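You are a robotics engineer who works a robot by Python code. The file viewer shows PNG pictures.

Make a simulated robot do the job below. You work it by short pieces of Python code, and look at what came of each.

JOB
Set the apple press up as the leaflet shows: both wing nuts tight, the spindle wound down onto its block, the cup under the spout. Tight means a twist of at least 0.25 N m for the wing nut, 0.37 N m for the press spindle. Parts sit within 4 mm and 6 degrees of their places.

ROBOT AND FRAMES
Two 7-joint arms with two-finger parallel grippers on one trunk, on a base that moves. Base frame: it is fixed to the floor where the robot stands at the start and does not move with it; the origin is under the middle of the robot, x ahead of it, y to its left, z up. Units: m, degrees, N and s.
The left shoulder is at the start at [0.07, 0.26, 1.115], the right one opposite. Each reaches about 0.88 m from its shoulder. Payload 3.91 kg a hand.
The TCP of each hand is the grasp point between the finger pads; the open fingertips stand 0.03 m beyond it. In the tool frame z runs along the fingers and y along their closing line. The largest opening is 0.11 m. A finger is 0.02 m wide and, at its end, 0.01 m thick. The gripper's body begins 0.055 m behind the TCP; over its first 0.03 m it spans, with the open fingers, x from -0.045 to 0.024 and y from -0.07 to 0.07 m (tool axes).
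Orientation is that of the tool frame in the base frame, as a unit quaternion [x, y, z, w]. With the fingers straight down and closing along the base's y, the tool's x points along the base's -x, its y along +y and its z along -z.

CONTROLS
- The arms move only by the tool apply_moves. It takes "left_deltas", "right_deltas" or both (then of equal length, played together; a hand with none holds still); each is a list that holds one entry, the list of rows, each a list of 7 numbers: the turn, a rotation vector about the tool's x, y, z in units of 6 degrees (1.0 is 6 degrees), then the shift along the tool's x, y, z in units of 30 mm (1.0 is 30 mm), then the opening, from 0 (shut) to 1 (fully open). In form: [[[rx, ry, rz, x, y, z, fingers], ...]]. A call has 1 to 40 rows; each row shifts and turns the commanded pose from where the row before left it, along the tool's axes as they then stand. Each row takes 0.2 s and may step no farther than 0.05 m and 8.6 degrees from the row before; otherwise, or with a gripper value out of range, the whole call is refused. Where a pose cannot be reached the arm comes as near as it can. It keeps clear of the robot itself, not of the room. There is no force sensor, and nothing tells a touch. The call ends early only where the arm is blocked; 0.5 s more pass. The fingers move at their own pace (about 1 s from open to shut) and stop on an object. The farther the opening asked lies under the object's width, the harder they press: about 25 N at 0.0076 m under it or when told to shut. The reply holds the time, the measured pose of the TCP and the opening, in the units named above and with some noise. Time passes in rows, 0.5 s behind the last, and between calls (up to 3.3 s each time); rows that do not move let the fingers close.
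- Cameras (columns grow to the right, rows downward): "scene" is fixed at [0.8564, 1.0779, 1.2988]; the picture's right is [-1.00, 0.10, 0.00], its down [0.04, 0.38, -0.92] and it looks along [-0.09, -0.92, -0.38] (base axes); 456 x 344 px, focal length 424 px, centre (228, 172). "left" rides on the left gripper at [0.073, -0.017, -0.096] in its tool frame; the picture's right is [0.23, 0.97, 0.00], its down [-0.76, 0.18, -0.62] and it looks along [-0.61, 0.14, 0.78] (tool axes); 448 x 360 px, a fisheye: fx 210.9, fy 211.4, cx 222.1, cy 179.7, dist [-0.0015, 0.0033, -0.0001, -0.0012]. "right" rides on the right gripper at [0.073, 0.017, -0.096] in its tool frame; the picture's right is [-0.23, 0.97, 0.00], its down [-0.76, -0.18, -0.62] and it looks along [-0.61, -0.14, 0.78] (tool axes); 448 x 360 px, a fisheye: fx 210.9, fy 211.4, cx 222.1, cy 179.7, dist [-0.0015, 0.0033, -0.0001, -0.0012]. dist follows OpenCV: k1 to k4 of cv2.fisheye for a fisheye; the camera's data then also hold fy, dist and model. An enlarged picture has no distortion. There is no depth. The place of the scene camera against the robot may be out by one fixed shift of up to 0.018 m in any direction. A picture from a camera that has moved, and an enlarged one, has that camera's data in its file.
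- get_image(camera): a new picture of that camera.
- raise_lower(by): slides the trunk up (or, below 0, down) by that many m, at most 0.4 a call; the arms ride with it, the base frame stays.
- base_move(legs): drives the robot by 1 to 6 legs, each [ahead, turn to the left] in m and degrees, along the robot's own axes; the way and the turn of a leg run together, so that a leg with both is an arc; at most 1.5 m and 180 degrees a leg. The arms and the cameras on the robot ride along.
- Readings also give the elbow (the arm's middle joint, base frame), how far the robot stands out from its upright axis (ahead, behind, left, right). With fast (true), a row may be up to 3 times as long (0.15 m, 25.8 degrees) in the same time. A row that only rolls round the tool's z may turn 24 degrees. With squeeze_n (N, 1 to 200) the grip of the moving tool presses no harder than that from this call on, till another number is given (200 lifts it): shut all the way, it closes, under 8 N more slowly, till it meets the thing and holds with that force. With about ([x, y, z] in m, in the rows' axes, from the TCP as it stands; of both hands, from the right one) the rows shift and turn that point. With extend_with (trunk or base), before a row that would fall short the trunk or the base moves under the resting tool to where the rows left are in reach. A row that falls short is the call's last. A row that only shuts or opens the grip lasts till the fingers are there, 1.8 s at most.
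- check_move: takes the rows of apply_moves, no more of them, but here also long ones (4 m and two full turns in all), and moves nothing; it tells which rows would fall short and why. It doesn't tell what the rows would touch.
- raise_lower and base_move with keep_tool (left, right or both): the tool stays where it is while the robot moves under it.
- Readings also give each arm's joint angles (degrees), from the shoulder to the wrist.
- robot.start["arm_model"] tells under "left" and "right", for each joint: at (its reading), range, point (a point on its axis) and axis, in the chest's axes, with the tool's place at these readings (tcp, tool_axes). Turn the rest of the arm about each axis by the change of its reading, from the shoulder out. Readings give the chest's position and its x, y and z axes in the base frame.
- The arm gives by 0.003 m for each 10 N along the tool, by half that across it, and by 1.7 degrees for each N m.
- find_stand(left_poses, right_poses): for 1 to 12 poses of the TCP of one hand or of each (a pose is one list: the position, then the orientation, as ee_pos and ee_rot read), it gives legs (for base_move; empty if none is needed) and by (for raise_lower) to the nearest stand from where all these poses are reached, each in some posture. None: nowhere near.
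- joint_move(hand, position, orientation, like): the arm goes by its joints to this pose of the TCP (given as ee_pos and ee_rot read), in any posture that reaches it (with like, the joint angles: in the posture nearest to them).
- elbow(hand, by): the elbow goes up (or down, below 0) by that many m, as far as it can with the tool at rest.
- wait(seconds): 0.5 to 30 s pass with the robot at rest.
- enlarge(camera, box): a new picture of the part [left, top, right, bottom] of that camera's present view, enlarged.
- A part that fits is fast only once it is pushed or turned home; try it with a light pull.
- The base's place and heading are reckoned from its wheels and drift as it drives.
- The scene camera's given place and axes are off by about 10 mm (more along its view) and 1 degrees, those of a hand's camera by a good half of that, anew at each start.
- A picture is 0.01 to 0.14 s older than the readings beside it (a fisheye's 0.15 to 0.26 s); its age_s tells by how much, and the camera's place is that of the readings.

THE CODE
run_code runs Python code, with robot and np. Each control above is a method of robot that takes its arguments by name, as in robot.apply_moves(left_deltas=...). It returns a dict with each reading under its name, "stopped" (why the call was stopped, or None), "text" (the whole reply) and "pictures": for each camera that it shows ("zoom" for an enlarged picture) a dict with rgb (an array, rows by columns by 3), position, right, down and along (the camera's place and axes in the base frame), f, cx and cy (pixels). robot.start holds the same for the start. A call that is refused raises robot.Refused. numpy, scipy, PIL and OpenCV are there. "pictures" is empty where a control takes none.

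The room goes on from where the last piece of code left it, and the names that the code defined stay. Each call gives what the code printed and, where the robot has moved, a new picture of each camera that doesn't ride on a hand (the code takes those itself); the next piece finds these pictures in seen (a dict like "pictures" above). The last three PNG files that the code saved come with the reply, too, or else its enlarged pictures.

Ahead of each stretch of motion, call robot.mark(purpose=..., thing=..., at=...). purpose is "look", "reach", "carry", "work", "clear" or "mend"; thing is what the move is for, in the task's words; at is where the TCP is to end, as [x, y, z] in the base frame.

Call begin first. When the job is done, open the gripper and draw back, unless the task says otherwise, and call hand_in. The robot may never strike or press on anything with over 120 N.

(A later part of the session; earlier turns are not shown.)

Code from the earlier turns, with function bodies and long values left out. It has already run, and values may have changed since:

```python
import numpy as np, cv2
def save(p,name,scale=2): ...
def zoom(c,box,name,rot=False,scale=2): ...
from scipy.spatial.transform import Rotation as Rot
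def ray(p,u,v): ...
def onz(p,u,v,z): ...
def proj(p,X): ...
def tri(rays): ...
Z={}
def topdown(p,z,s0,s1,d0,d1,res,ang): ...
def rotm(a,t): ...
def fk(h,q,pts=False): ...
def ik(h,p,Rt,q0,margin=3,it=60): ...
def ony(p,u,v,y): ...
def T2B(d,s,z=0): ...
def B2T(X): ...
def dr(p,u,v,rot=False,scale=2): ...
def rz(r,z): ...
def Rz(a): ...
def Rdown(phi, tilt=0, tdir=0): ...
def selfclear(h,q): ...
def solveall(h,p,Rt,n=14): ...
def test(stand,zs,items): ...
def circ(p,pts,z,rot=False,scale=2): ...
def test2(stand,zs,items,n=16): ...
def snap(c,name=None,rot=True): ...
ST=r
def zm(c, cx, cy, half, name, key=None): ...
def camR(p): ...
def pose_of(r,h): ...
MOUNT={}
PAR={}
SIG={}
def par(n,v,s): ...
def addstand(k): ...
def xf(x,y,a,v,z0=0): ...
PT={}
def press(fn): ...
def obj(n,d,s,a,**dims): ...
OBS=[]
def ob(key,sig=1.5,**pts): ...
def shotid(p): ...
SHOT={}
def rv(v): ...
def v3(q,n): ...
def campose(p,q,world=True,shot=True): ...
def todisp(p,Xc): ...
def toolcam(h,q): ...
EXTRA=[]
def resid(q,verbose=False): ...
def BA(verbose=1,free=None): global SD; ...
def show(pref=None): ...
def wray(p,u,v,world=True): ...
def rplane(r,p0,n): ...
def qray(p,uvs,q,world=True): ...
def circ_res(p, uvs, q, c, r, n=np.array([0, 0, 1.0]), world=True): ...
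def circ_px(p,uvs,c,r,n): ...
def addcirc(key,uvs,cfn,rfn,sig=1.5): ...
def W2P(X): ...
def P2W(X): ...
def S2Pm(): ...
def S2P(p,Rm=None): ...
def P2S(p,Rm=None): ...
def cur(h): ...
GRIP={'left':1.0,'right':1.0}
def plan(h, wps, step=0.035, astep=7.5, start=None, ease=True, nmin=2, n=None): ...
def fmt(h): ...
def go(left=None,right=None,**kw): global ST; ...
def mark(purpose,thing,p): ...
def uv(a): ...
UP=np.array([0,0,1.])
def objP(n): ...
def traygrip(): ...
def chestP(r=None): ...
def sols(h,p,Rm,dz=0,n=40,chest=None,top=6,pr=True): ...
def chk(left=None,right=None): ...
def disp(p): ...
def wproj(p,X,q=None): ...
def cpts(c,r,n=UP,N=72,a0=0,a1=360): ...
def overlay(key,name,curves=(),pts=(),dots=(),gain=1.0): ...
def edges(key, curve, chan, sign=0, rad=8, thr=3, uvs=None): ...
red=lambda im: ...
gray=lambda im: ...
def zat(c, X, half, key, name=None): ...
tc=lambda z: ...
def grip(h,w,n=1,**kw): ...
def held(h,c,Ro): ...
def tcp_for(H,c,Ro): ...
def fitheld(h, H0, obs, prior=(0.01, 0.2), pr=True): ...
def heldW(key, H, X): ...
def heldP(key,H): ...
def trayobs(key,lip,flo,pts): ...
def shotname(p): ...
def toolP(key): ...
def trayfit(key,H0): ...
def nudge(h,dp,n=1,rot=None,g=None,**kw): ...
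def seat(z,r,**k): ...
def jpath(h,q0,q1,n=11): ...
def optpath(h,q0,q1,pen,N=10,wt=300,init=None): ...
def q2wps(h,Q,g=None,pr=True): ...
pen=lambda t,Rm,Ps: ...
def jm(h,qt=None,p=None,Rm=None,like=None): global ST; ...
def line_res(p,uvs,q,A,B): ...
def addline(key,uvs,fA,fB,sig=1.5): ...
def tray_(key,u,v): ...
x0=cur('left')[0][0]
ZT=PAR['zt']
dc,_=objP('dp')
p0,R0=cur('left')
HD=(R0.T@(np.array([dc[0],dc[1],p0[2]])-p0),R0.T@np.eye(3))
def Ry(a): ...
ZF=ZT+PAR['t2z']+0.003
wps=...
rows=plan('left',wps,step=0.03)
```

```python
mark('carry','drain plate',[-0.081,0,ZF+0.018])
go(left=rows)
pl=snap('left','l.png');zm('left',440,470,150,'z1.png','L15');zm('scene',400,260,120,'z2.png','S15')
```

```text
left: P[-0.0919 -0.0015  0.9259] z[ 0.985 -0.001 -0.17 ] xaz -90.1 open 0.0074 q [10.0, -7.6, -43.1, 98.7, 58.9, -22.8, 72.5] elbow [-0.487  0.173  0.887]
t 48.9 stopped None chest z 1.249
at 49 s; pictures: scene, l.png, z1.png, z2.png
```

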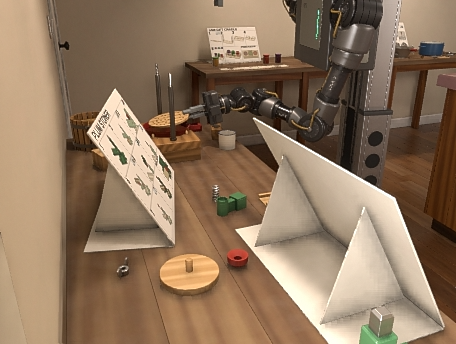

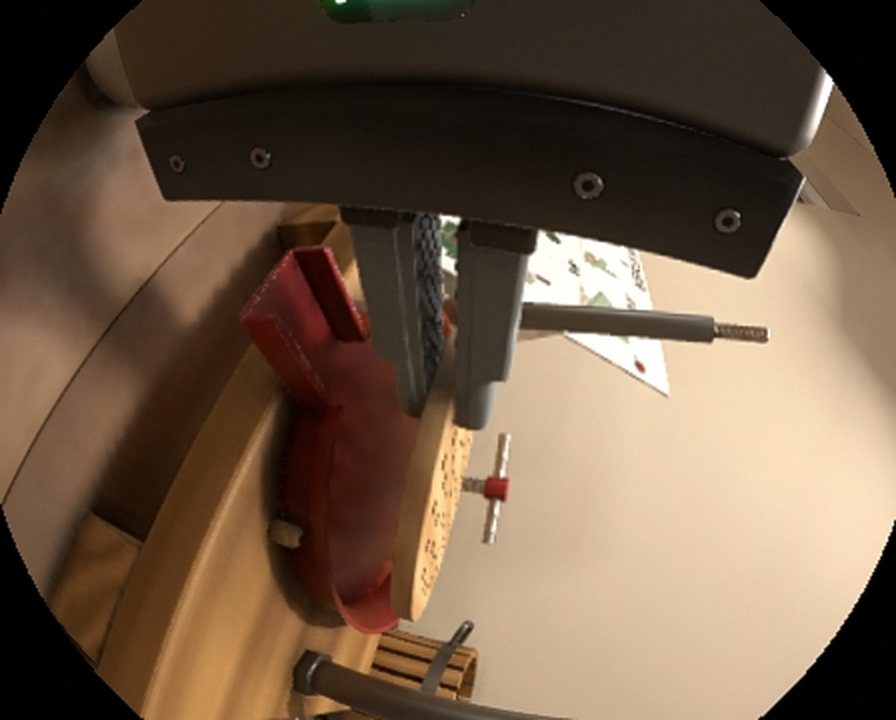

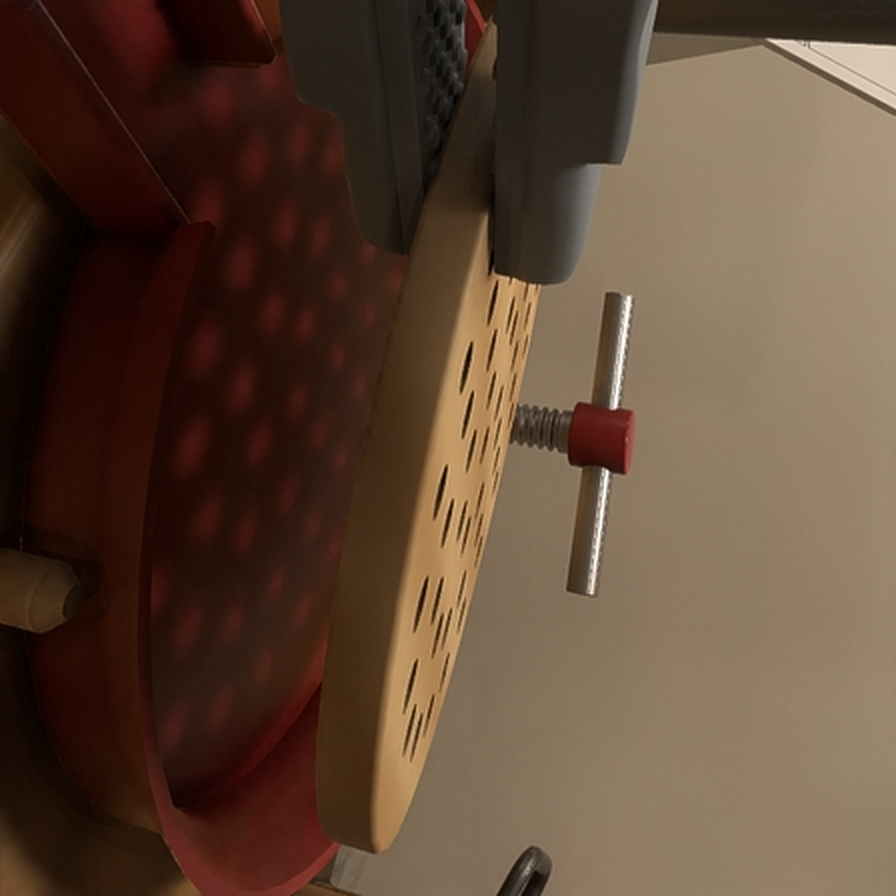

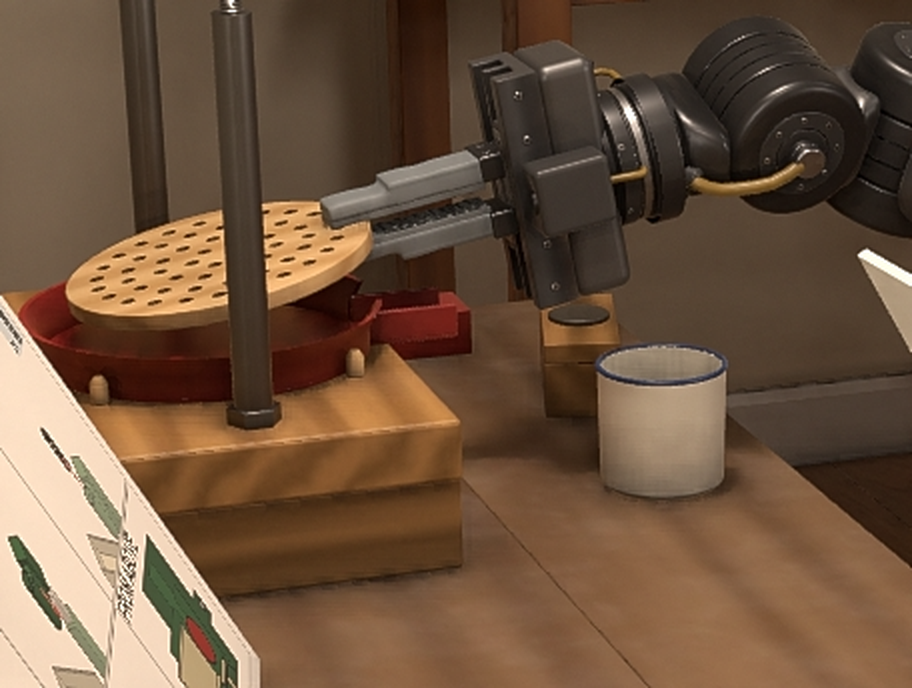

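```python
zm('left',305,330,90,'z1.png','L15a');zm('right',140,490,70,'z2.png','R15');zm('left',735,330,45,'z3.png','L15b')
```

```text
at 49 s; pictures: z1.png, z2.png, z3.png
```

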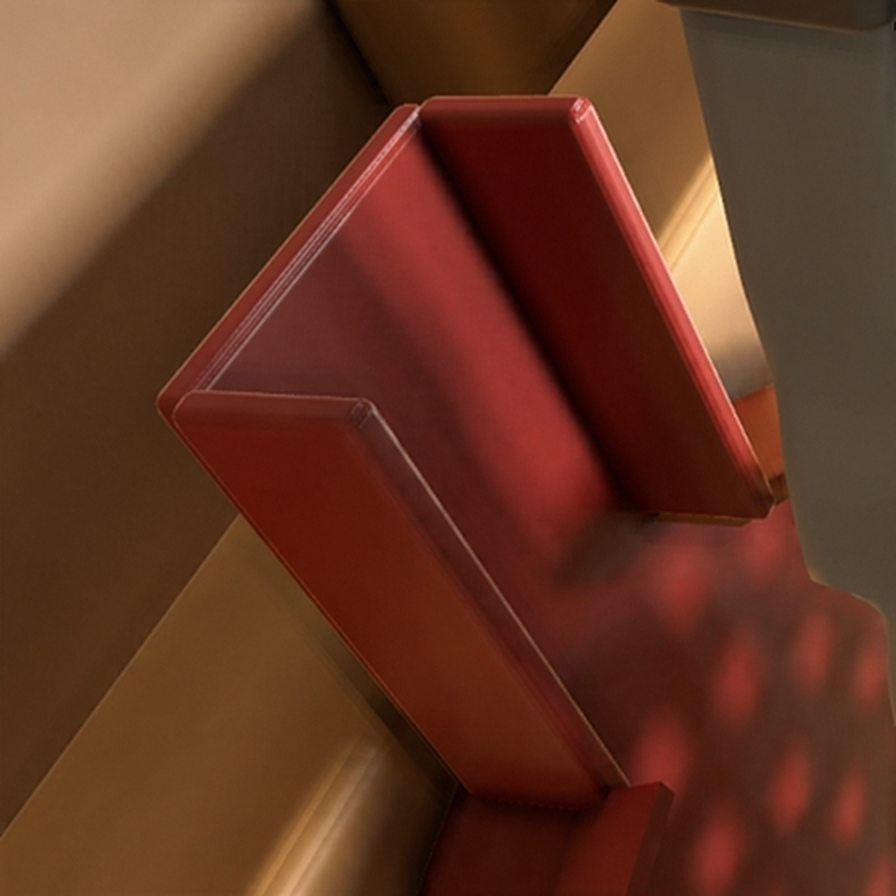

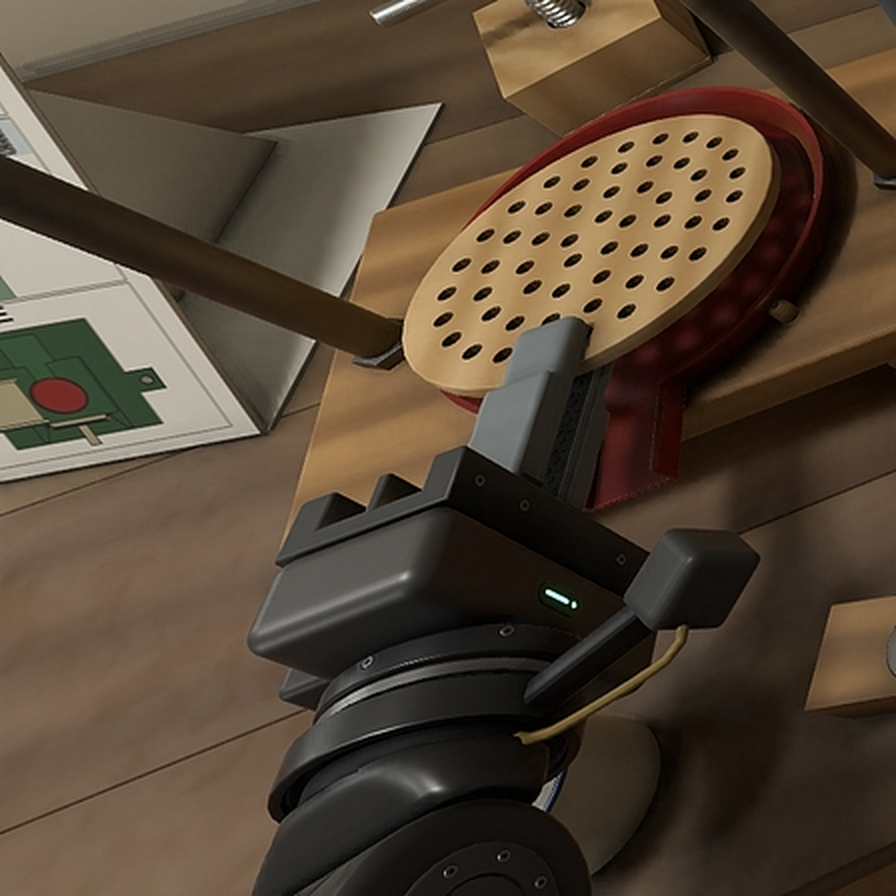

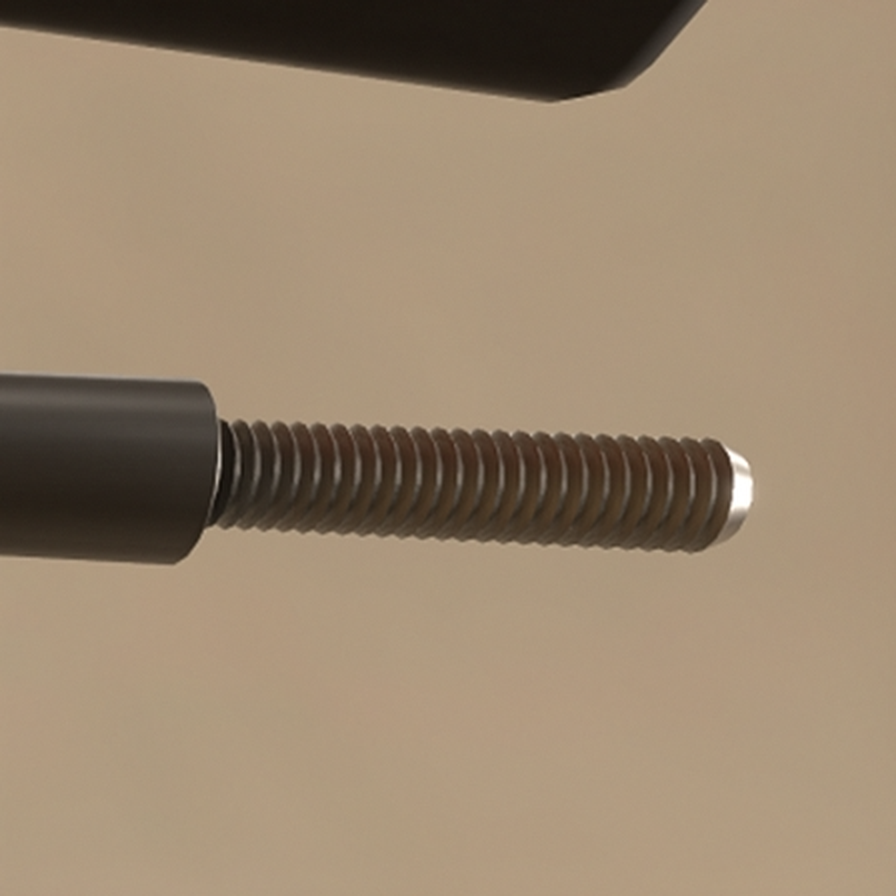

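```python
ob('L15',sig=3,pinFR=(76,602),cap=(628,441));ob('L15a',sig=5,s2R=(368,414),s2Rb=(156,408),s2L=(592,97));ob('L15b',sig=5,topL=(738,497),shL=(196,473))
ob('R15',sig=2,pinFR=(777,307),BL=(375,212),hoBL=(472,12),hoFL=(506,100),hobFR=(712,60),s2Rb=(679,481),s2R=(656,476),bkBL=(831,605),bkFL=(805,711))
c_=P2W([-0.012,0,0.912])
for n_,v_,s_ in (('fdx',c_[0],.01),('fdy',c_[1],.01),('fdz',c_[2],.01),('fda',0,.05),('fdb',np.radians(10),.05)): par(n_,v_,s_)
fdn=lambda q:rotm([0,0,1],q['pa'])@rv([q['fda'],q['fdb'],0])@UP
fdc=lambda q:np.array([q['fdx'],q['fdy'],q['fdz']])
nE=len(EXTRA)
def addc2(key,uvs,off,sig):
    shotname(Z[key]);EXTRA.append(lambda q:circ_res(Z[key],uvs,q,fdc(q)+fdn(q)*off,q['dpR'],fdn(q))/sig)
addc2('L15',[(465,70),(425,200),(385,340),(350,510),(325,660),(317,780)],-.0037,2)
addc2('L15',[(538,300),(510,450),(480,570),(445,695),(405,810),(380,851)],.0037,2)
addc2('S15',[(66,293),(110,245),(200,213),(300,201),(372,228)],.0037,2);addc2('S15',[(100,325),(160,330),(300,298),(350,273)],-.0037,2)
addc2('R15',[(404,335),(440,258),(520,186),(610,136),(690,115),(750,126),(430,384)],.0037,2)
BA();print(W2P(fdc(PAR)),np.degrees([PAR['fda'],PAR['fdb']]),objP('t2'),PAR['zt'],PAR['hb'],PAR['t2z']);show(('fd','left','h','pb'))
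p_,R_=toolP('L15');print(p_,R_,cur('left')[0])
```

```text
p bkFL [ 5.  -0.4]
L2sp spL [0.6 8.8]
R15 s2R [-0.9 -6.3]
rms 0.8477310051335387
[-0.0121 -0.0011  0.9076] [-0.2462 10.1739] (array([-0.0004, -0.0003,  0.7989]), np.float64(-0.47459398874146136)) 0.7988682040134442 0.06794333810624945 0.069228131192391
left_t0 -2.1±0.2; left_r0 -0.3±1.5; left_t1 -6.9±0.4; left_r1 12.3±1.1; left_t2 4.1±0.7; left_r2 -10.4±1.1; hb 67.9±0.3; hx 83.9±0.2; hy 133.8±0.2; hp 12.6±0.3; pb 108.1±0.2; ht 216.8±0.4; hs 177.0±0.4; hox 1127.9±1.4; hoy -224.3±1.4; hoa 594.9±4.5; hol 40.0±0.2; hoh 47.1±0.5; hohc 108.0±0.5; fdx 935.1±1.3; fdy -356.3±1.2; fdz 907.6±0.7; fda -4.3±3.3; fdb 177.6±2.6
[-0.0954 -0.0013  0.9231] [[-0.0053 -0.1713  0.9852]
 [-1.     -0.     -0.0054]
 [ 0.0009 -0.9852 -0.1713]] [-0.0916 -0.0014  0.9259]
at 49 s; pictures: none, as the robot has not moved
```

```python
def shots(last=99):
    inv={}
    for k,p in Z.items():
        if p.get('cam') in('left','right') and shotid(p) in SHOT: inv.setdefault(SHOT[shotid(p)],k)
    for s_,k in list(inv.items())[-last:]: print(k,Z[k]['stand'],np.round(Rz(-14.5)@v3(PAR,s_+'_t')*1000,1),np.round(Rz(-14.5)@np.degrees(v3(PAR,s_+'_r')),2))
shots()
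t,Rt=pose_of(ST,'left');print(Rt.T@(Z['L15']['position']-t),Rot.from_matrix(MOUNT['left'][1].T@Rt.T@camR(Z['L15'])).as_rotvec(degrees=True))
print(ST['robot x, y, heading'],ST['chest position'],ST['chest axes'],ST['right_ee_pos'])
c,C=chestP();t,Rt=fk('left',ST['left_joint angles']);print(c+C@t)
```

```text
a 0 [-0.5  0.3  0.6] [-0.1  -0.06 -0.03]
f 0 [0.3 0.  0.5] [ 0.09 -0.09 -0.06]
p 0 [ 0.2 -0.3 -0.1] [-0.01 -0.03  0.01]
L1base 1 [ 0.  -0.1 -0.2] [-0.09  0.18 -0.  ]
R1base 1 [-0.1 -0.2  0.5] [-0.07  0.01  0.03]
L2tray 1 [-0.7 -0.6 -0.1] [0.07 0.09 0.03]
L4 1 [ 0.7  0.6 -0.7] [ 0.02 -0.01  0.66]
L5 1 [-0.3 -0.4 -0.4] [-0.    0.02 -0.03]
L6 1 [0.4 0.3 1.4] [ 0.05 -0.09 -0.04]
L8 1 [-0.1  1.  -0.5] [-0.04 -0.01  0.02]
L9 1 [-0.5  0.2  2.7] [0.1  0.23 0.03]
L10 1 [ 0.4  0.3 -0.2] [-0.07 -0.02  0.03]
L11 1 [ 2.7 -0.7 -0.7] [ 0.03  0.09 -0.02]
L15 1 [-3.3 -0.3 -1.4] [-0.02  0.1  -0.21]
R15 1 [ 0.5 -0.1 -0.1] [-0.06  0.01  0.01]
[ 0.0719 -0.0163 -0.0965] [-0.0136  0.0713 -0.1038]
[0.2863, -0.4991, 4.9] [0.2861, -0.4968, 1.249] [[0.996, 0.0889, -0.0005], [-0.0889, 0.996, 0.0001], [0.0005, -0.0001, 1.0]] [0.7317, -0.7792, 1.2954]
[-0.0916 -0.001   0.9247]
at 49 s; pictures: none, as the robot has not moved
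```

```python
def fingers(p_,R_,w,n=8):
    out=[]
    for sy in (1,-1):
        y0,y1=sy*w/2,sy*(w/2+0.01)
        for (a,b) in [((-.01,y0,.03),(.01,y0,.03)),((-.01,y0,.03),(-.01,y1,.03)),((-.01,y1,.03),(.01,y1,.03)),((-.01,y0,.03),(-.01,y0,-.04)),((.01,y1,.03),(.01,y1,0)),((.01,y0,.03),(.01,y1,.03))]:
            out.append(np.array([P2W(p_+R_@x) for x in np.linspace(a,b,n)]))
    return out
zm('scene',385,235,50,'z3.png','S15a')
overlay('S15a','z1.png',fingers(*toolP('L15'),0.008),['pinFL','s2L','s2Lb'],gain=1.2)
overlay('S15a','z2.png',fingers(*cur('left'),0.008)+[cpts(fdc(PAR)+fdn(PAR)*.0037,PAR['dpR'],fdn(PAR))],['pinFL','s2L','s2Lb'],gain=1.2)
overlay('L15a','z3.png',[],['s2L','s2R','s2Rb','s2Lb'],gain=1.2)
```

```text
at 49 s; pictures: z1.png, z2.png, z3.png
```

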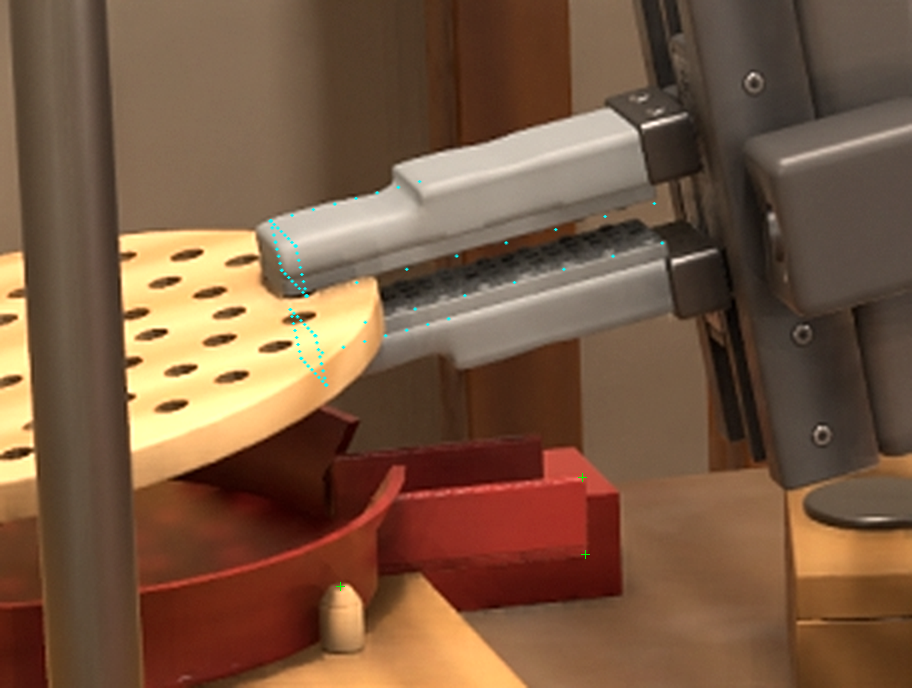

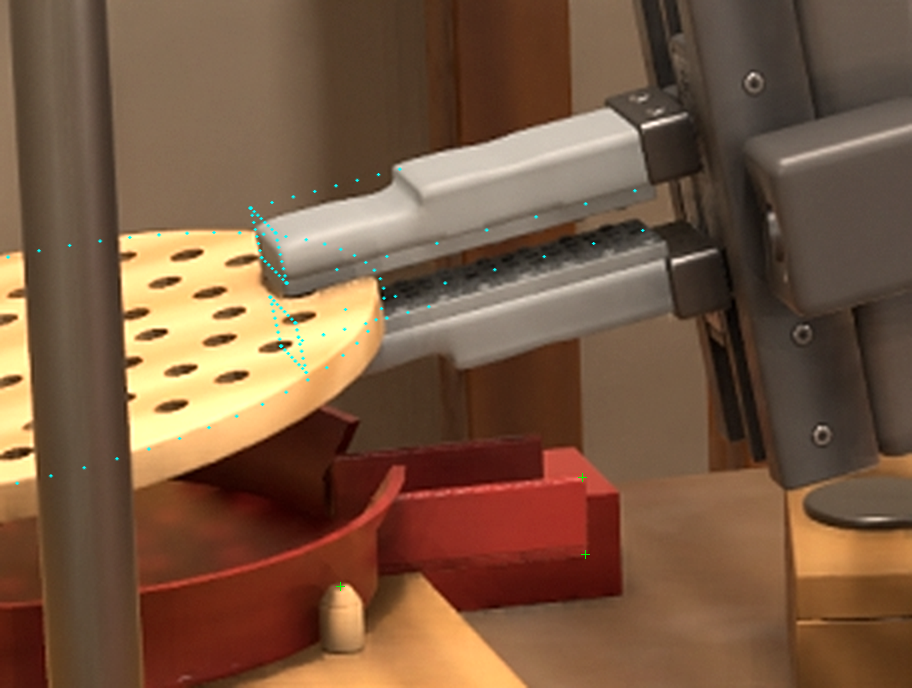

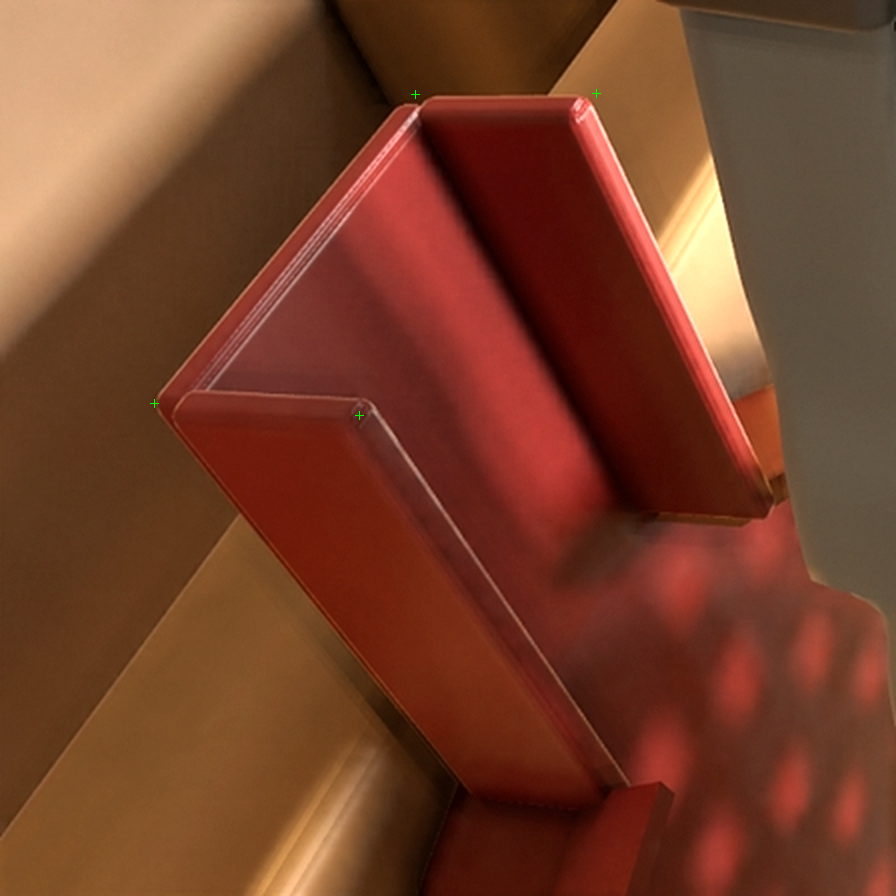

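```python
SIG['fw']=.0015;SIG['fo']=.001;SIG['fz']=.0007
def toolW(key,q):
    p=Z[key];t,Rc=campose(p,q);tcam,Rcam=toolcam(p['cam'],q);Rt=Rc@Rcam.T;return t-Rt@tcam,Rt
def toolpt(name,key,fn):
    def f(q):
        t,Rt=toolW(key,q);return t+Rt@np.array(fn(q))
    PT[name]=f
toolpt('fa','L15',lambda q:(-q['fw'],-(0.0037+q['fo']-.055),q['fz']));ob('S15a',sig=2,fa=(284,295))
toolpt('fb','a',lambda q:(-q['fw'],-q['fo'],q['fz']));toolpt('fc','a',lambda q:(q['fw'],-q['fo'],q['fz']));toolpt('fd','a',lambda q:(-q['fw'],q['fo'],q['fz']))
ob('k',sig=3,fb=(292,571),fc=(354,571),fd=(459,634))
toolpt('fe','f',lambda q:(-q['fw'],-q['fo'],q['fz']));toolpt('ff','f',lambda q:(q['fw'],-q['fo'],q['fz']))
ob('l',sig=3,fe=(197,581),ff=(260,582))
BA(2);show(('f','left','right','zt','scene'));shots()
print(W2P(fdc(PAR)),np.degrees([PAR['fda'],PAR['fdb']]),objP('t2'),PAR['zt'],PAR['hb'],PAR['t2z'])
p_,R_=toolP('L15');print(p_,cur('left')[0])
```

```text
p bkFL [ 4.9 -0.4]
L2sp spL [0.6 8.6]
R15 s2R [-0.4 -6.8]
S15a fa [13.6  1.5]
Lf1 1 1 [0.  3.3]
Lf1 -1 1 [3.5 5.4]
Lf2 1 -1 [ 1.1 -0.9]
Lf2 -1 -1 [2.7 0.9]
Rf1 1 1 [-0.3 -3.2]
Rf1 -1 1 [-1.8  5. ]
Rf2 1 -1 [0.2 4.8]
Rf2 -1 -1 [ 0.6 -3.7]
rms 0.8862134775925017
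left_t0 -2.2±0.2; left_r0 -0.2±1.5; left_t1 -7.0±0.4; left_r1 12.4±1.1; left_t2 2.4±0.6; left_r2 -10.0±1.1; right_t0 0.1±0.3; right_r0 -8.0±1.4; right_t1 -7.0±0.4; right_r1 -4.4±1.6; right_t2 -4.9±0.7; right_r2 12.4±1.3; scene_t0 1.8±2.7; scene_r0 -4.2±1.0; scene_t1 -5.8±1.4; scene_r1 -8.3±1.8; scene_t2 -2.6±2.1; scene_r2 0.6±1.1; zt 799.8±0.5; fx 83.8±0.3; fyo 129.7±0.2; fyi 85.8±0.2; fw 9.8±0.1; fo 56.1±0.2; fz 30.1±0.5; fdx 933.0±1.1; fdy -356.4±1.2; fdz 908.8±0.6; fda -4.4±3.2; fdb 177.9±2.6
a 0 [-0.8  0.3  0.9] [-0.08 -0.04 -0.04]
f 0 [ 0.5 -0.1  0.5] [ 0.11 -0.06 -0.05]
p 0 [ 0.2 -0.2 -0.2] [ 0.01 -0.02 -0.01]
L1base 1 [ 0.3 -0.4 -0.6] [-0.13  0.18 -0.02]
R1base 1 [-0.1 -0.7  0.3] [-0.1  -0.01  0.03]
L2tray 1 [-1.2 -0.2 -0.4] [0.08 0.13 0.04]
L4 1 [ 0.4  0.8 -0.9] [0.04 0.01 0.66]
L5 1 [-0.4 -0.4 -0.6] [-0.    0.03 -0.03]
L6 1 [0.2 0.3 1.1] [ 0.06 -0.08 -0.05]
L8 1 [-0.1  1.  -0.6] [-0.04  0.    0.02]
L9 1 [-0.3  0.3  3.3] [0.09 0.22 0.03]
L10 1 [0.7 0.3 0.2] [-0.07 -0.05  0.03]
L11 1 [ 3.  -0.7 -0.2] [ 0.04  0.07 -0.02]
L15 1 [-2.9  0.  -0.9] [-0.01  0.07 -0.18]
R15 1 [ 0.6 -0.3 -0.1] [-0.1  -0.01  0.  ]
[-0.0121 -0.0011  0.9088] [-0.2548 10.1932] (array([-0.0003, -0.0003,  0.7998]), np.float64(-0.445425886758478)) 0.7997682602995897 0.06806808243656863 0.06946771415373189
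[-0.0938 -0.0001  0.9237] [-0.0904 -0.0007  0.9259]
at 49 s; pictures: none, as the robot has not moved
```

```python
ST=robot.wait(seconds=0.5);print(fmt('left'))
for k in ('L2tray','L4','L5','L6','L8','L9','L10','L11','L15'):
    s_=SHOT[shotid(Z[k])]
    for i in range(3): SIG[f'{s_}_t{i}']=.0025 if k in('L4','L9','L11','L15','L8') else .0012;SIG[f'{s_}_r{i}']=.008 if k in('L4','L15') else .003
OBS[:]=[o for o in OBS if o[1]!='fa']
zm('left',440,470,150,'z1.png','L16');zm('left',305,330,90,'z2.png','L16a');zm('left',735,330,45,'z4.png','L16b');zm('scene',385,235,50,'z4.png','S16a');zm('scene',400,260,120,'z4.png','S16');zm('right',140,490,70,'z4.png','R16')
def flow(k1,k2,pts,r=22,s=40):
    a=cv2.cvtColor(disp(Z[k1]),cv2.COLOR_RGB2GRAY).astype(np.float32);b=cv2.cvtColor(disp(Z[k2]),cv2.COLOR_RGB2GRAY).astype(np.float32);out=[]
    a=cv2.copyMakeBorder(a,100,100,100,100,cv2.BORDER_REPLICATE);b=cv2.copyMakeBorder(b,100,100,100,100,cv2.BORDER_REPLICATE)
    for u,v in pts:
        u0,v0=int(u)+100,int(v)+100;m=cv2.matchTemplate(b[v0-r-s:v0+r+s+1,u0-r-s:u0+r+s+1],a[v0-r:v0+r+1,u0-r:u0+r+1],cv2.TM_CCOEFF_NORMED);j,i=np.unravel_index(m.argmax(),m.shape)
        dx=dy=0
        if 0<i<2*s and 0<j<2*s:
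            dx=.5*(m[j,i-1]-m[j,i+1])/(m[j,i-1]-2*m[j,i]+m[j,i+1]);dy=.5*(m[j-1,i]-m[j+1,i])/(m[j-1,i]-2*m[j,i]+m[j+1,i])
        out.append((u+i-s+dx,v+j-s+dy,m.max()))
    return np.array(out)
for a_,b_,pts in [('L15','L16',[(76,602),(628,441),(380,851)]),('L15a','L16a',[(368,414),(156,408),(592,97)]),('L15b','L16b',[(738,497),(196,473)]),('S15a','S16a',[(284,295),(753,83)]),('R15','R16',[(777,307),(445,320),(375,212)])]:
    print(b_,np.round(flow(a_,b_,pts)-np.c_[pts,np.zeros(len(pts))],1).tolist())
```

```text
left: P[-0.0906 -0.0007  0.926 ] z[ 0.985 -0.004 -0.172] xaz -90.2 open 0.0074 q [9.9, -7.6, -43.1, 98.8, 58.8, -22.8, 72.5] elbow [-0.487  0.176  0.888]
L16 [[-13.9, -14.0, 1.0], [-2.9, -2.4, 1.0], [-0.2, 0.2, 1.0]]
L16a [[7.9, -3.9, 0.8], [-6.0, -34.2, 0.7], [-13.0, -40.0, 0.9]]
L16b [[5.4, -14.6, 1.0], [2.8, -18.3, 1.0]]
S16a [[0.7, -0.3, 1.0], [0.7, -0.3, 1.0]]
R16 [[0.6, -0.3, 1.0], [1.2, -3.8, 1.0], [1.0, 0.0, 1.0]]
at 49 s; pictures: scene, z1.png, z2.png, z4.png
```

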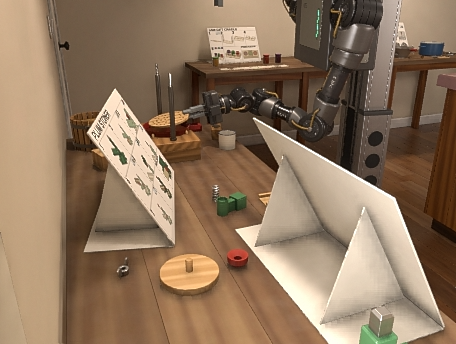

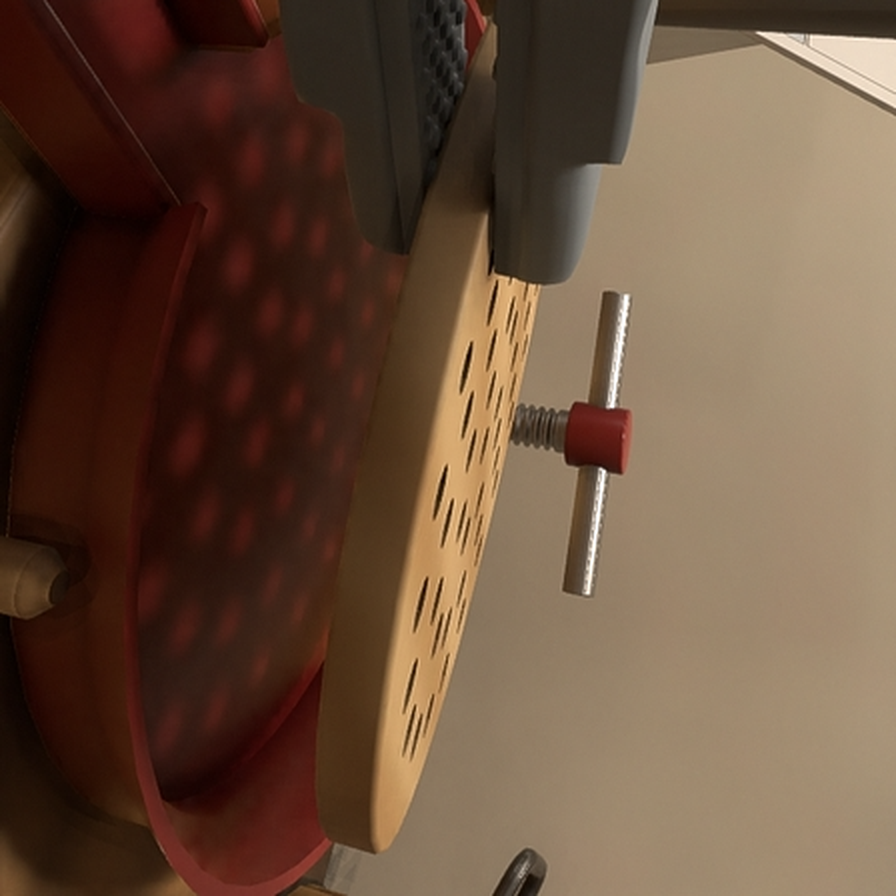

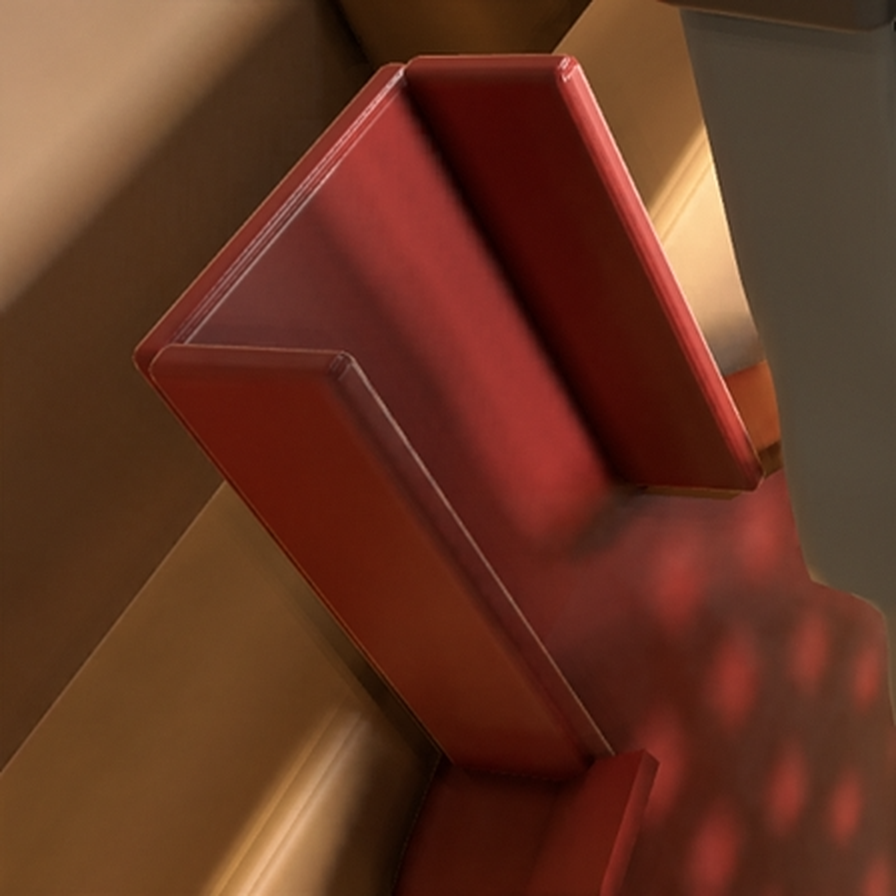

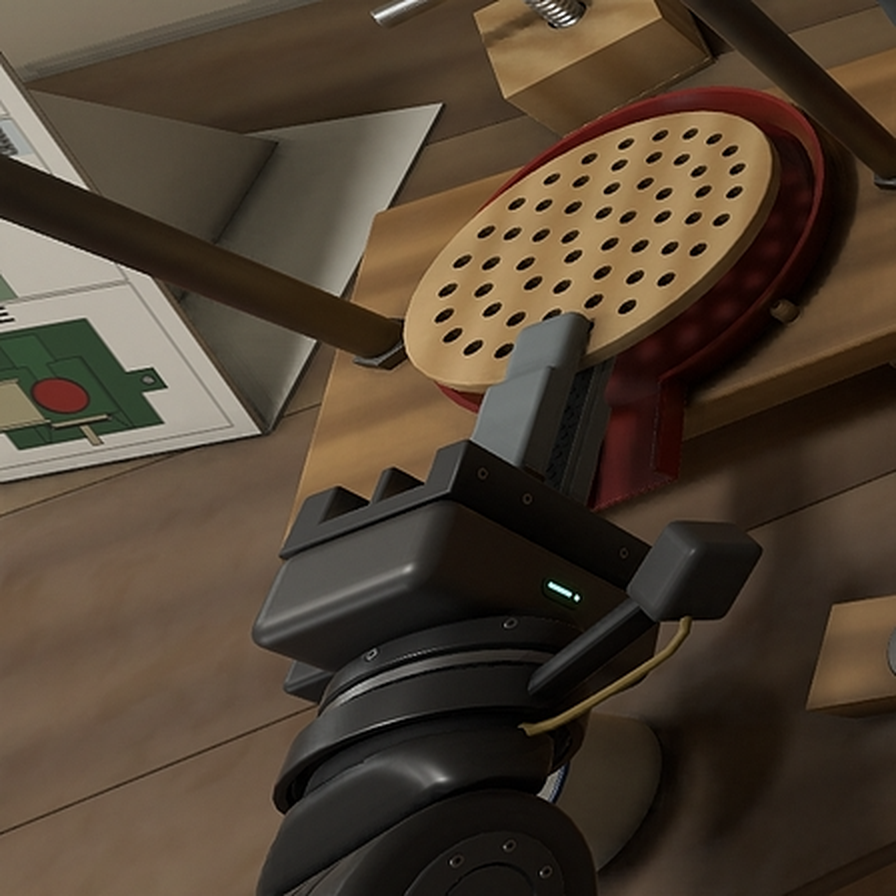

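```python
del EXTRA[nE:]
ob('L16',sig=3,pinFR=(62,588),cap=(625,439));ob('L16a',sig=5,s2R=(342,367),s2Rb=(133,361),s2L=(577,56));ob('L16b',sig=5,topL=(743,482),shL=(199,455))
toolpt('fa','L16',lambda q:(-q['fw'],-(0.0037+q['fo']-.055),q['fz']));ob('S16a',sig=2,fa=(284,295))
addc2('L16',[(465,70),(425,200),(385,340),(350,510),(325,660),(317,780)],-.0037,2)
addc2('L16',[(538,300),(510,450),(480,570),(445,695),(405,810),(380,851)],.0037,2)
addc2('S16',[(66,293),(110,245),(200,213),(300,201),(372,228)],.0037,2);addc2('S16',[(100,325),(160,330),(300,298),(350,273)],-.0037,2)
addc2('R16',[(x+1.2,y-3.6) for x,y in [(404,335),(440,258),(520,186),(610,136),(690,115),(750,126),(430,384)]],.0037,2)
ob('R16',sig=2,pinFR=(777.6,306.7),BL=(376,212),hoBL=(473,12),hoFL=(507,100),hobFR=(713,60),s2Rb=(680,481),bkBL=(832,605),bkFL=(806,711))
BA();show(('f','left','right','zt'));shots()
print(W2P(fdc(PAR)),np.degrees([PAR['fda'],PAR['fdb']]),objP('t2'),PAR['zt'],PAR['hb'],PAR['t2z'])
p_,R_=toolP('L16');print(p_,cur('left')[0]);print(R_)
```

```text
p bkFL [ 4.9 -0.3]
L2sp spL [ 0.5 10.1]
R15 s2R [-0.9 -5.5]
rms 0.7896505980781723
left_t0 -1.9±0.2; left_r0 1.1±1.6; left_t1 -6.6±0.4; left_r1 10.9±1.2; left_t2 2.2±0.6; left_r2 -10.5±1.1; right_t0 0.2±0.3; right_r0 -7.4±1.4; right_t1 -6.7±0.4; right_r1 -4.8±1.4; right_t2 -5.0±0.7; right_r2 11.9±1.3; zt 800.2±0.7; fx 83.8±0.2; fyo 129.6±0.3; fyi 85.8±0.2; fw 9.8±0.1; fo 56.0±0.2; fz 29.7±0.5; fdx 933.3±1.1; fdy -356.5±1.2; fdz 909.8±0.6; fda -5.9±3.0; fdb 177.3±2.5
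a 0 [-0.6  0.3  0.9] [-0.03 -0.06 -0.03]
f 0 [ 0.4 -0.1  0.6] [ 0.12 -0.07 -0.05]
p 0 [ 0.2 -0.2 -0.2] [ 0.02 -0.03 -0.  ]
L1base 1 [ 0.3 -0.2 -0.8] [-0.04  0.17 -0.01]
R1base 1 [-0.3 -0.2  0.3] [-0.07 -0.01  0.02]
L2tray 1 [-1.3 -0.3 -0.5] [0.16 0.18 0.06]
L4 1 [ 0.2  1.  -1.5] [0.05 0.02 0.74]
L5 1 [-0.7 -0.2 -0.8] [ 0.03  0.06 -0.02]
L6 1 [-0.   0.6  1.2] [ 0.09 -0.03 -0.05]
L8 1 [-0.9  1.8 -1.1] [-0.13 -0.03  0.02]
L9 1 [-0.1  0.6  4.4] [0.06 0.44 0.03]
L10 1 [1.6 0.7 0.5] [-0.13 -0.1   0.07]
L11 1 [ 5.8  0.2 -0.2] [0.06 0.09 0.05]
L15 1 [-3.7  0.9 -1.2] [ 0.1   0.13 -0.36]
R15 1 [ 0.4 -0.1 -0. ] [-0.06  0.01  0.01]
L16 1 [-0.5 -0.3 -0.7] [-0.07  0.02 -0.04]
R16 1 [ 0.3 -0.  -0.2] [-0.04  0.    0.02]
[-0.0114 -0.0014  0.9098] [-0.337  10.1609] (array([-0.0006, -0.0003,  0.8002]), np.float64(-0.510828144111915)) 0.800178814040866 0.06804044883364317 0.06928920573901068
[-0.0912 -0.0007  0.9241] [-0.0901 -0.001   0.926 ]
[[-0.0028 -0.1699  0.9855]
 [-1.     -0.001  -0.0031]
 [ 0.0015 -0.9855 -0.1699]]
at 49 s; pictures: none, as the robot has not moved
```

```python
def settle(rows,n=2): return rows+[[0,0,0,0,0,0,rows[-1][6]]]*n
p0,R0=cur('left')
rows=plan('left',[(p0+[0.0105,0.0011,-0.008],R0,None),(p0+[0.0116,0.0011,-0.0205],R0,None)],step=0.007)
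go(left=settle(rows))
zm('scene',370,260,76,'z1.png','S17');zm('left',400,440,150,'z2.png','L17')
```

```text
left: P[-0.0791  0.0002  0.9104] z[ 0.987 -0.006 -0.161] xaz -90.4 open 0.0072 q [10.7, -6.9, -41.9, 94.4, 55.9, -21.0, 77.2] elbow [-0.479  0.18   0.885]
t 51.0 stopped None chest z 1.249
at 51 s; pictures: scene, z1.png, z2.png
```

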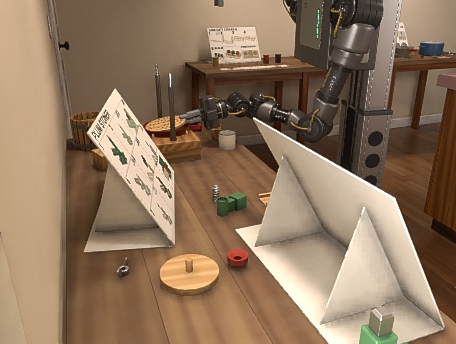

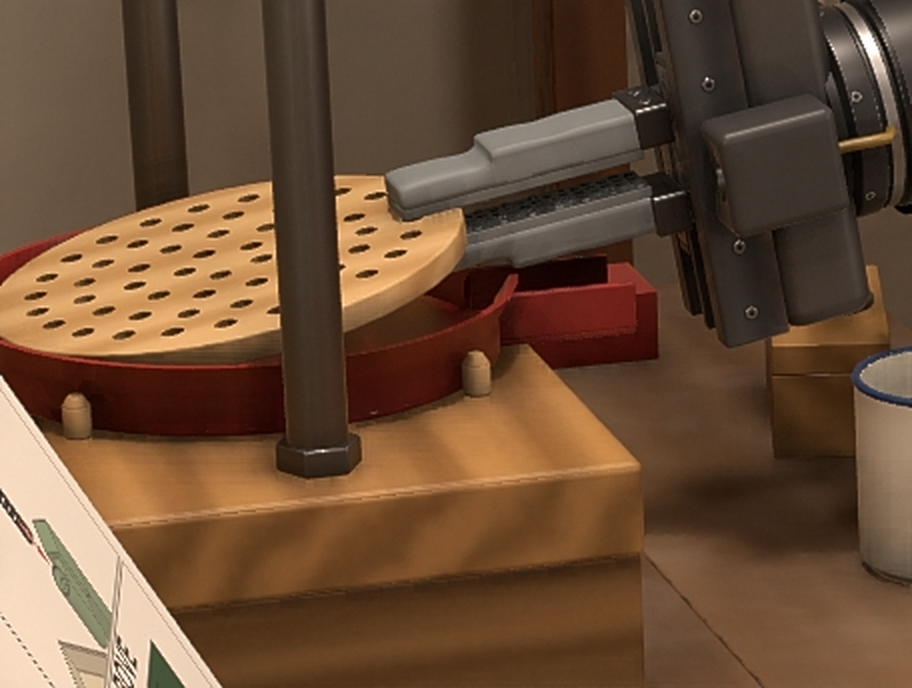

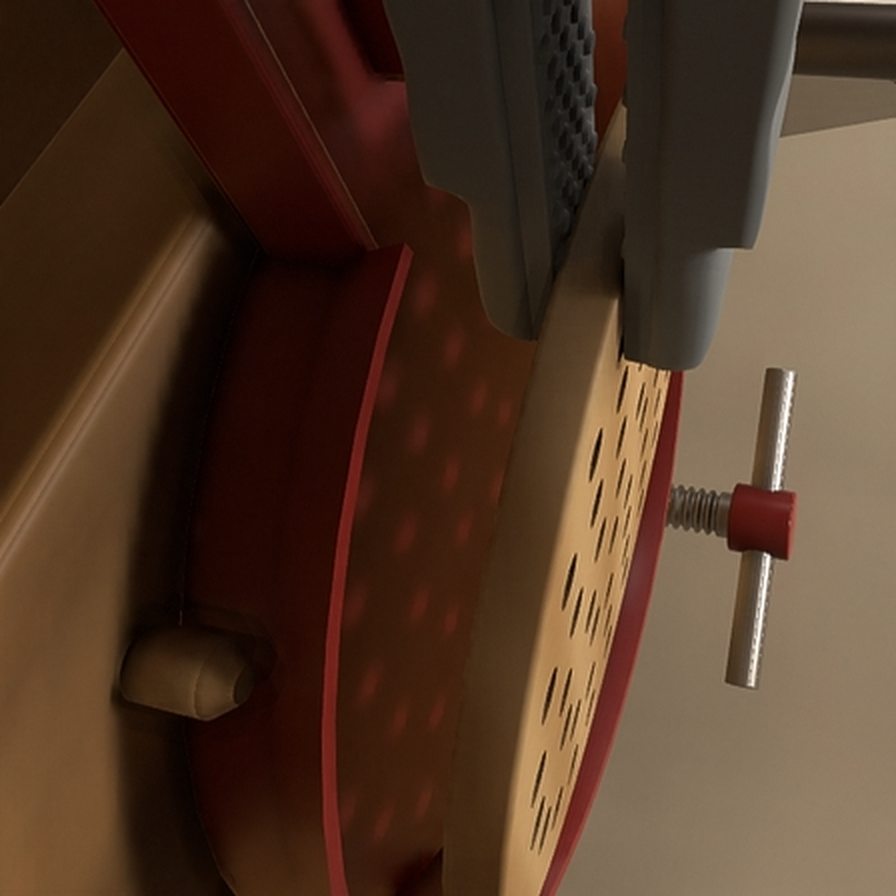

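```python
print(W2P(rplane(wray('S16a',284,295),P2W([0,0.01,0]),P2W([0,1,0])-P2W([0,0,0]))),W2P(rplane(wray('S17',404,222),P2W([0,0.011,0]),P2W([0,1,0])-P2W([0,0,0]))))
zm('scene',335,255,50,'z1.png','S17a');zm('right',130,470,50,'z2.png','R17');pl=snap('left','l.png')
```

```text
[-0.0604  0.01    0.9243] [-0.049   0.011   0.9082]
at 51 s; pictures: z1.png, z2.png, l.png
```

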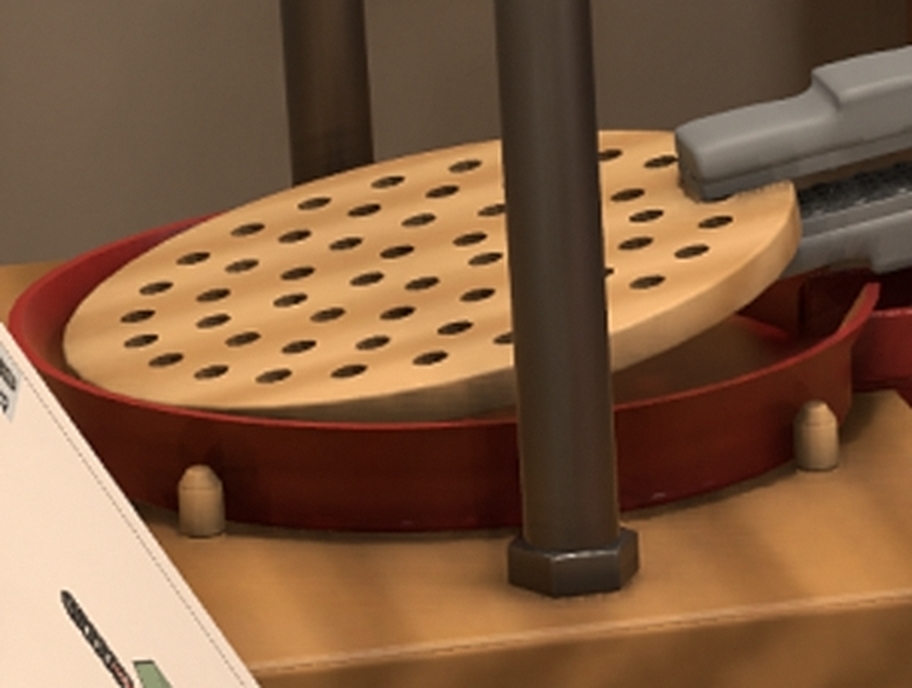

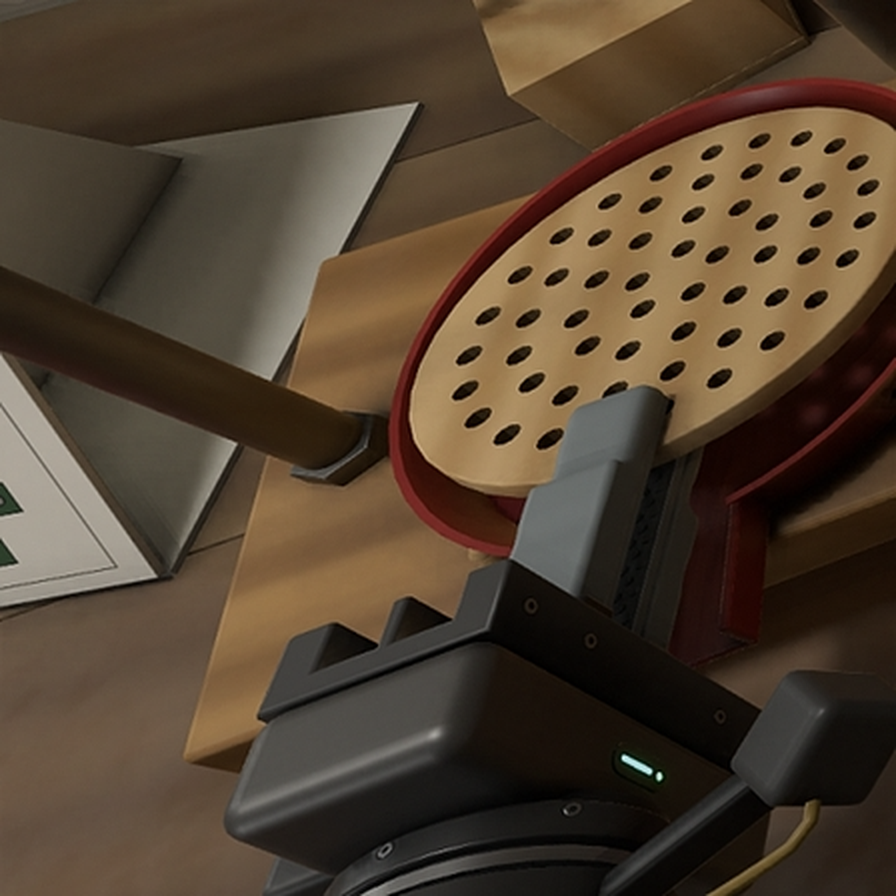

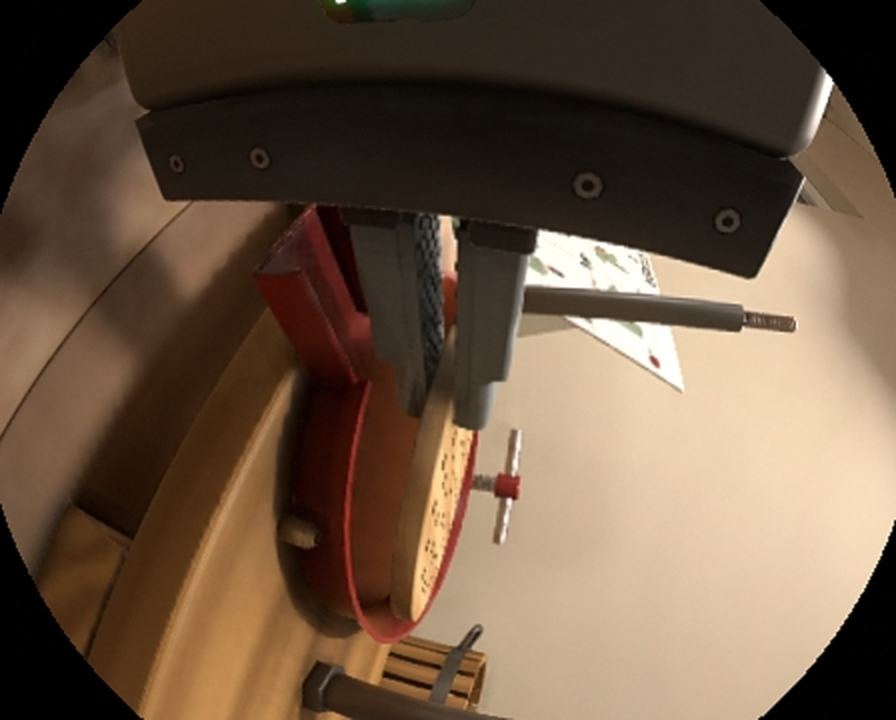

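```python
rows=nudge('left',[0.0003,0,-0.0048],2)+[[0,0,0,0,0,0,0.012/0.11]]+nudge('left',[0,0,-0.0065],3,g=0.012)
go(left=settle(rows))
zm('scene',345,260,56,'z1.png','S18');zm('left',380,400,150,'z2.png','L18')
```

```text
left: P[-0.0798 -0.0005  0.9046] z[ 0.988 -0.004 -0.157] xaz -90.2 open 0.008 q [10.4, -6.8, -41.7, 93.3, 55.3, -19.9, 78.4] elbow [-0.482  0.181  0.885]
t 52.9 stopped None chest z 1.2495
at 53 s; pictures: scene, z1.png, z2.png
```

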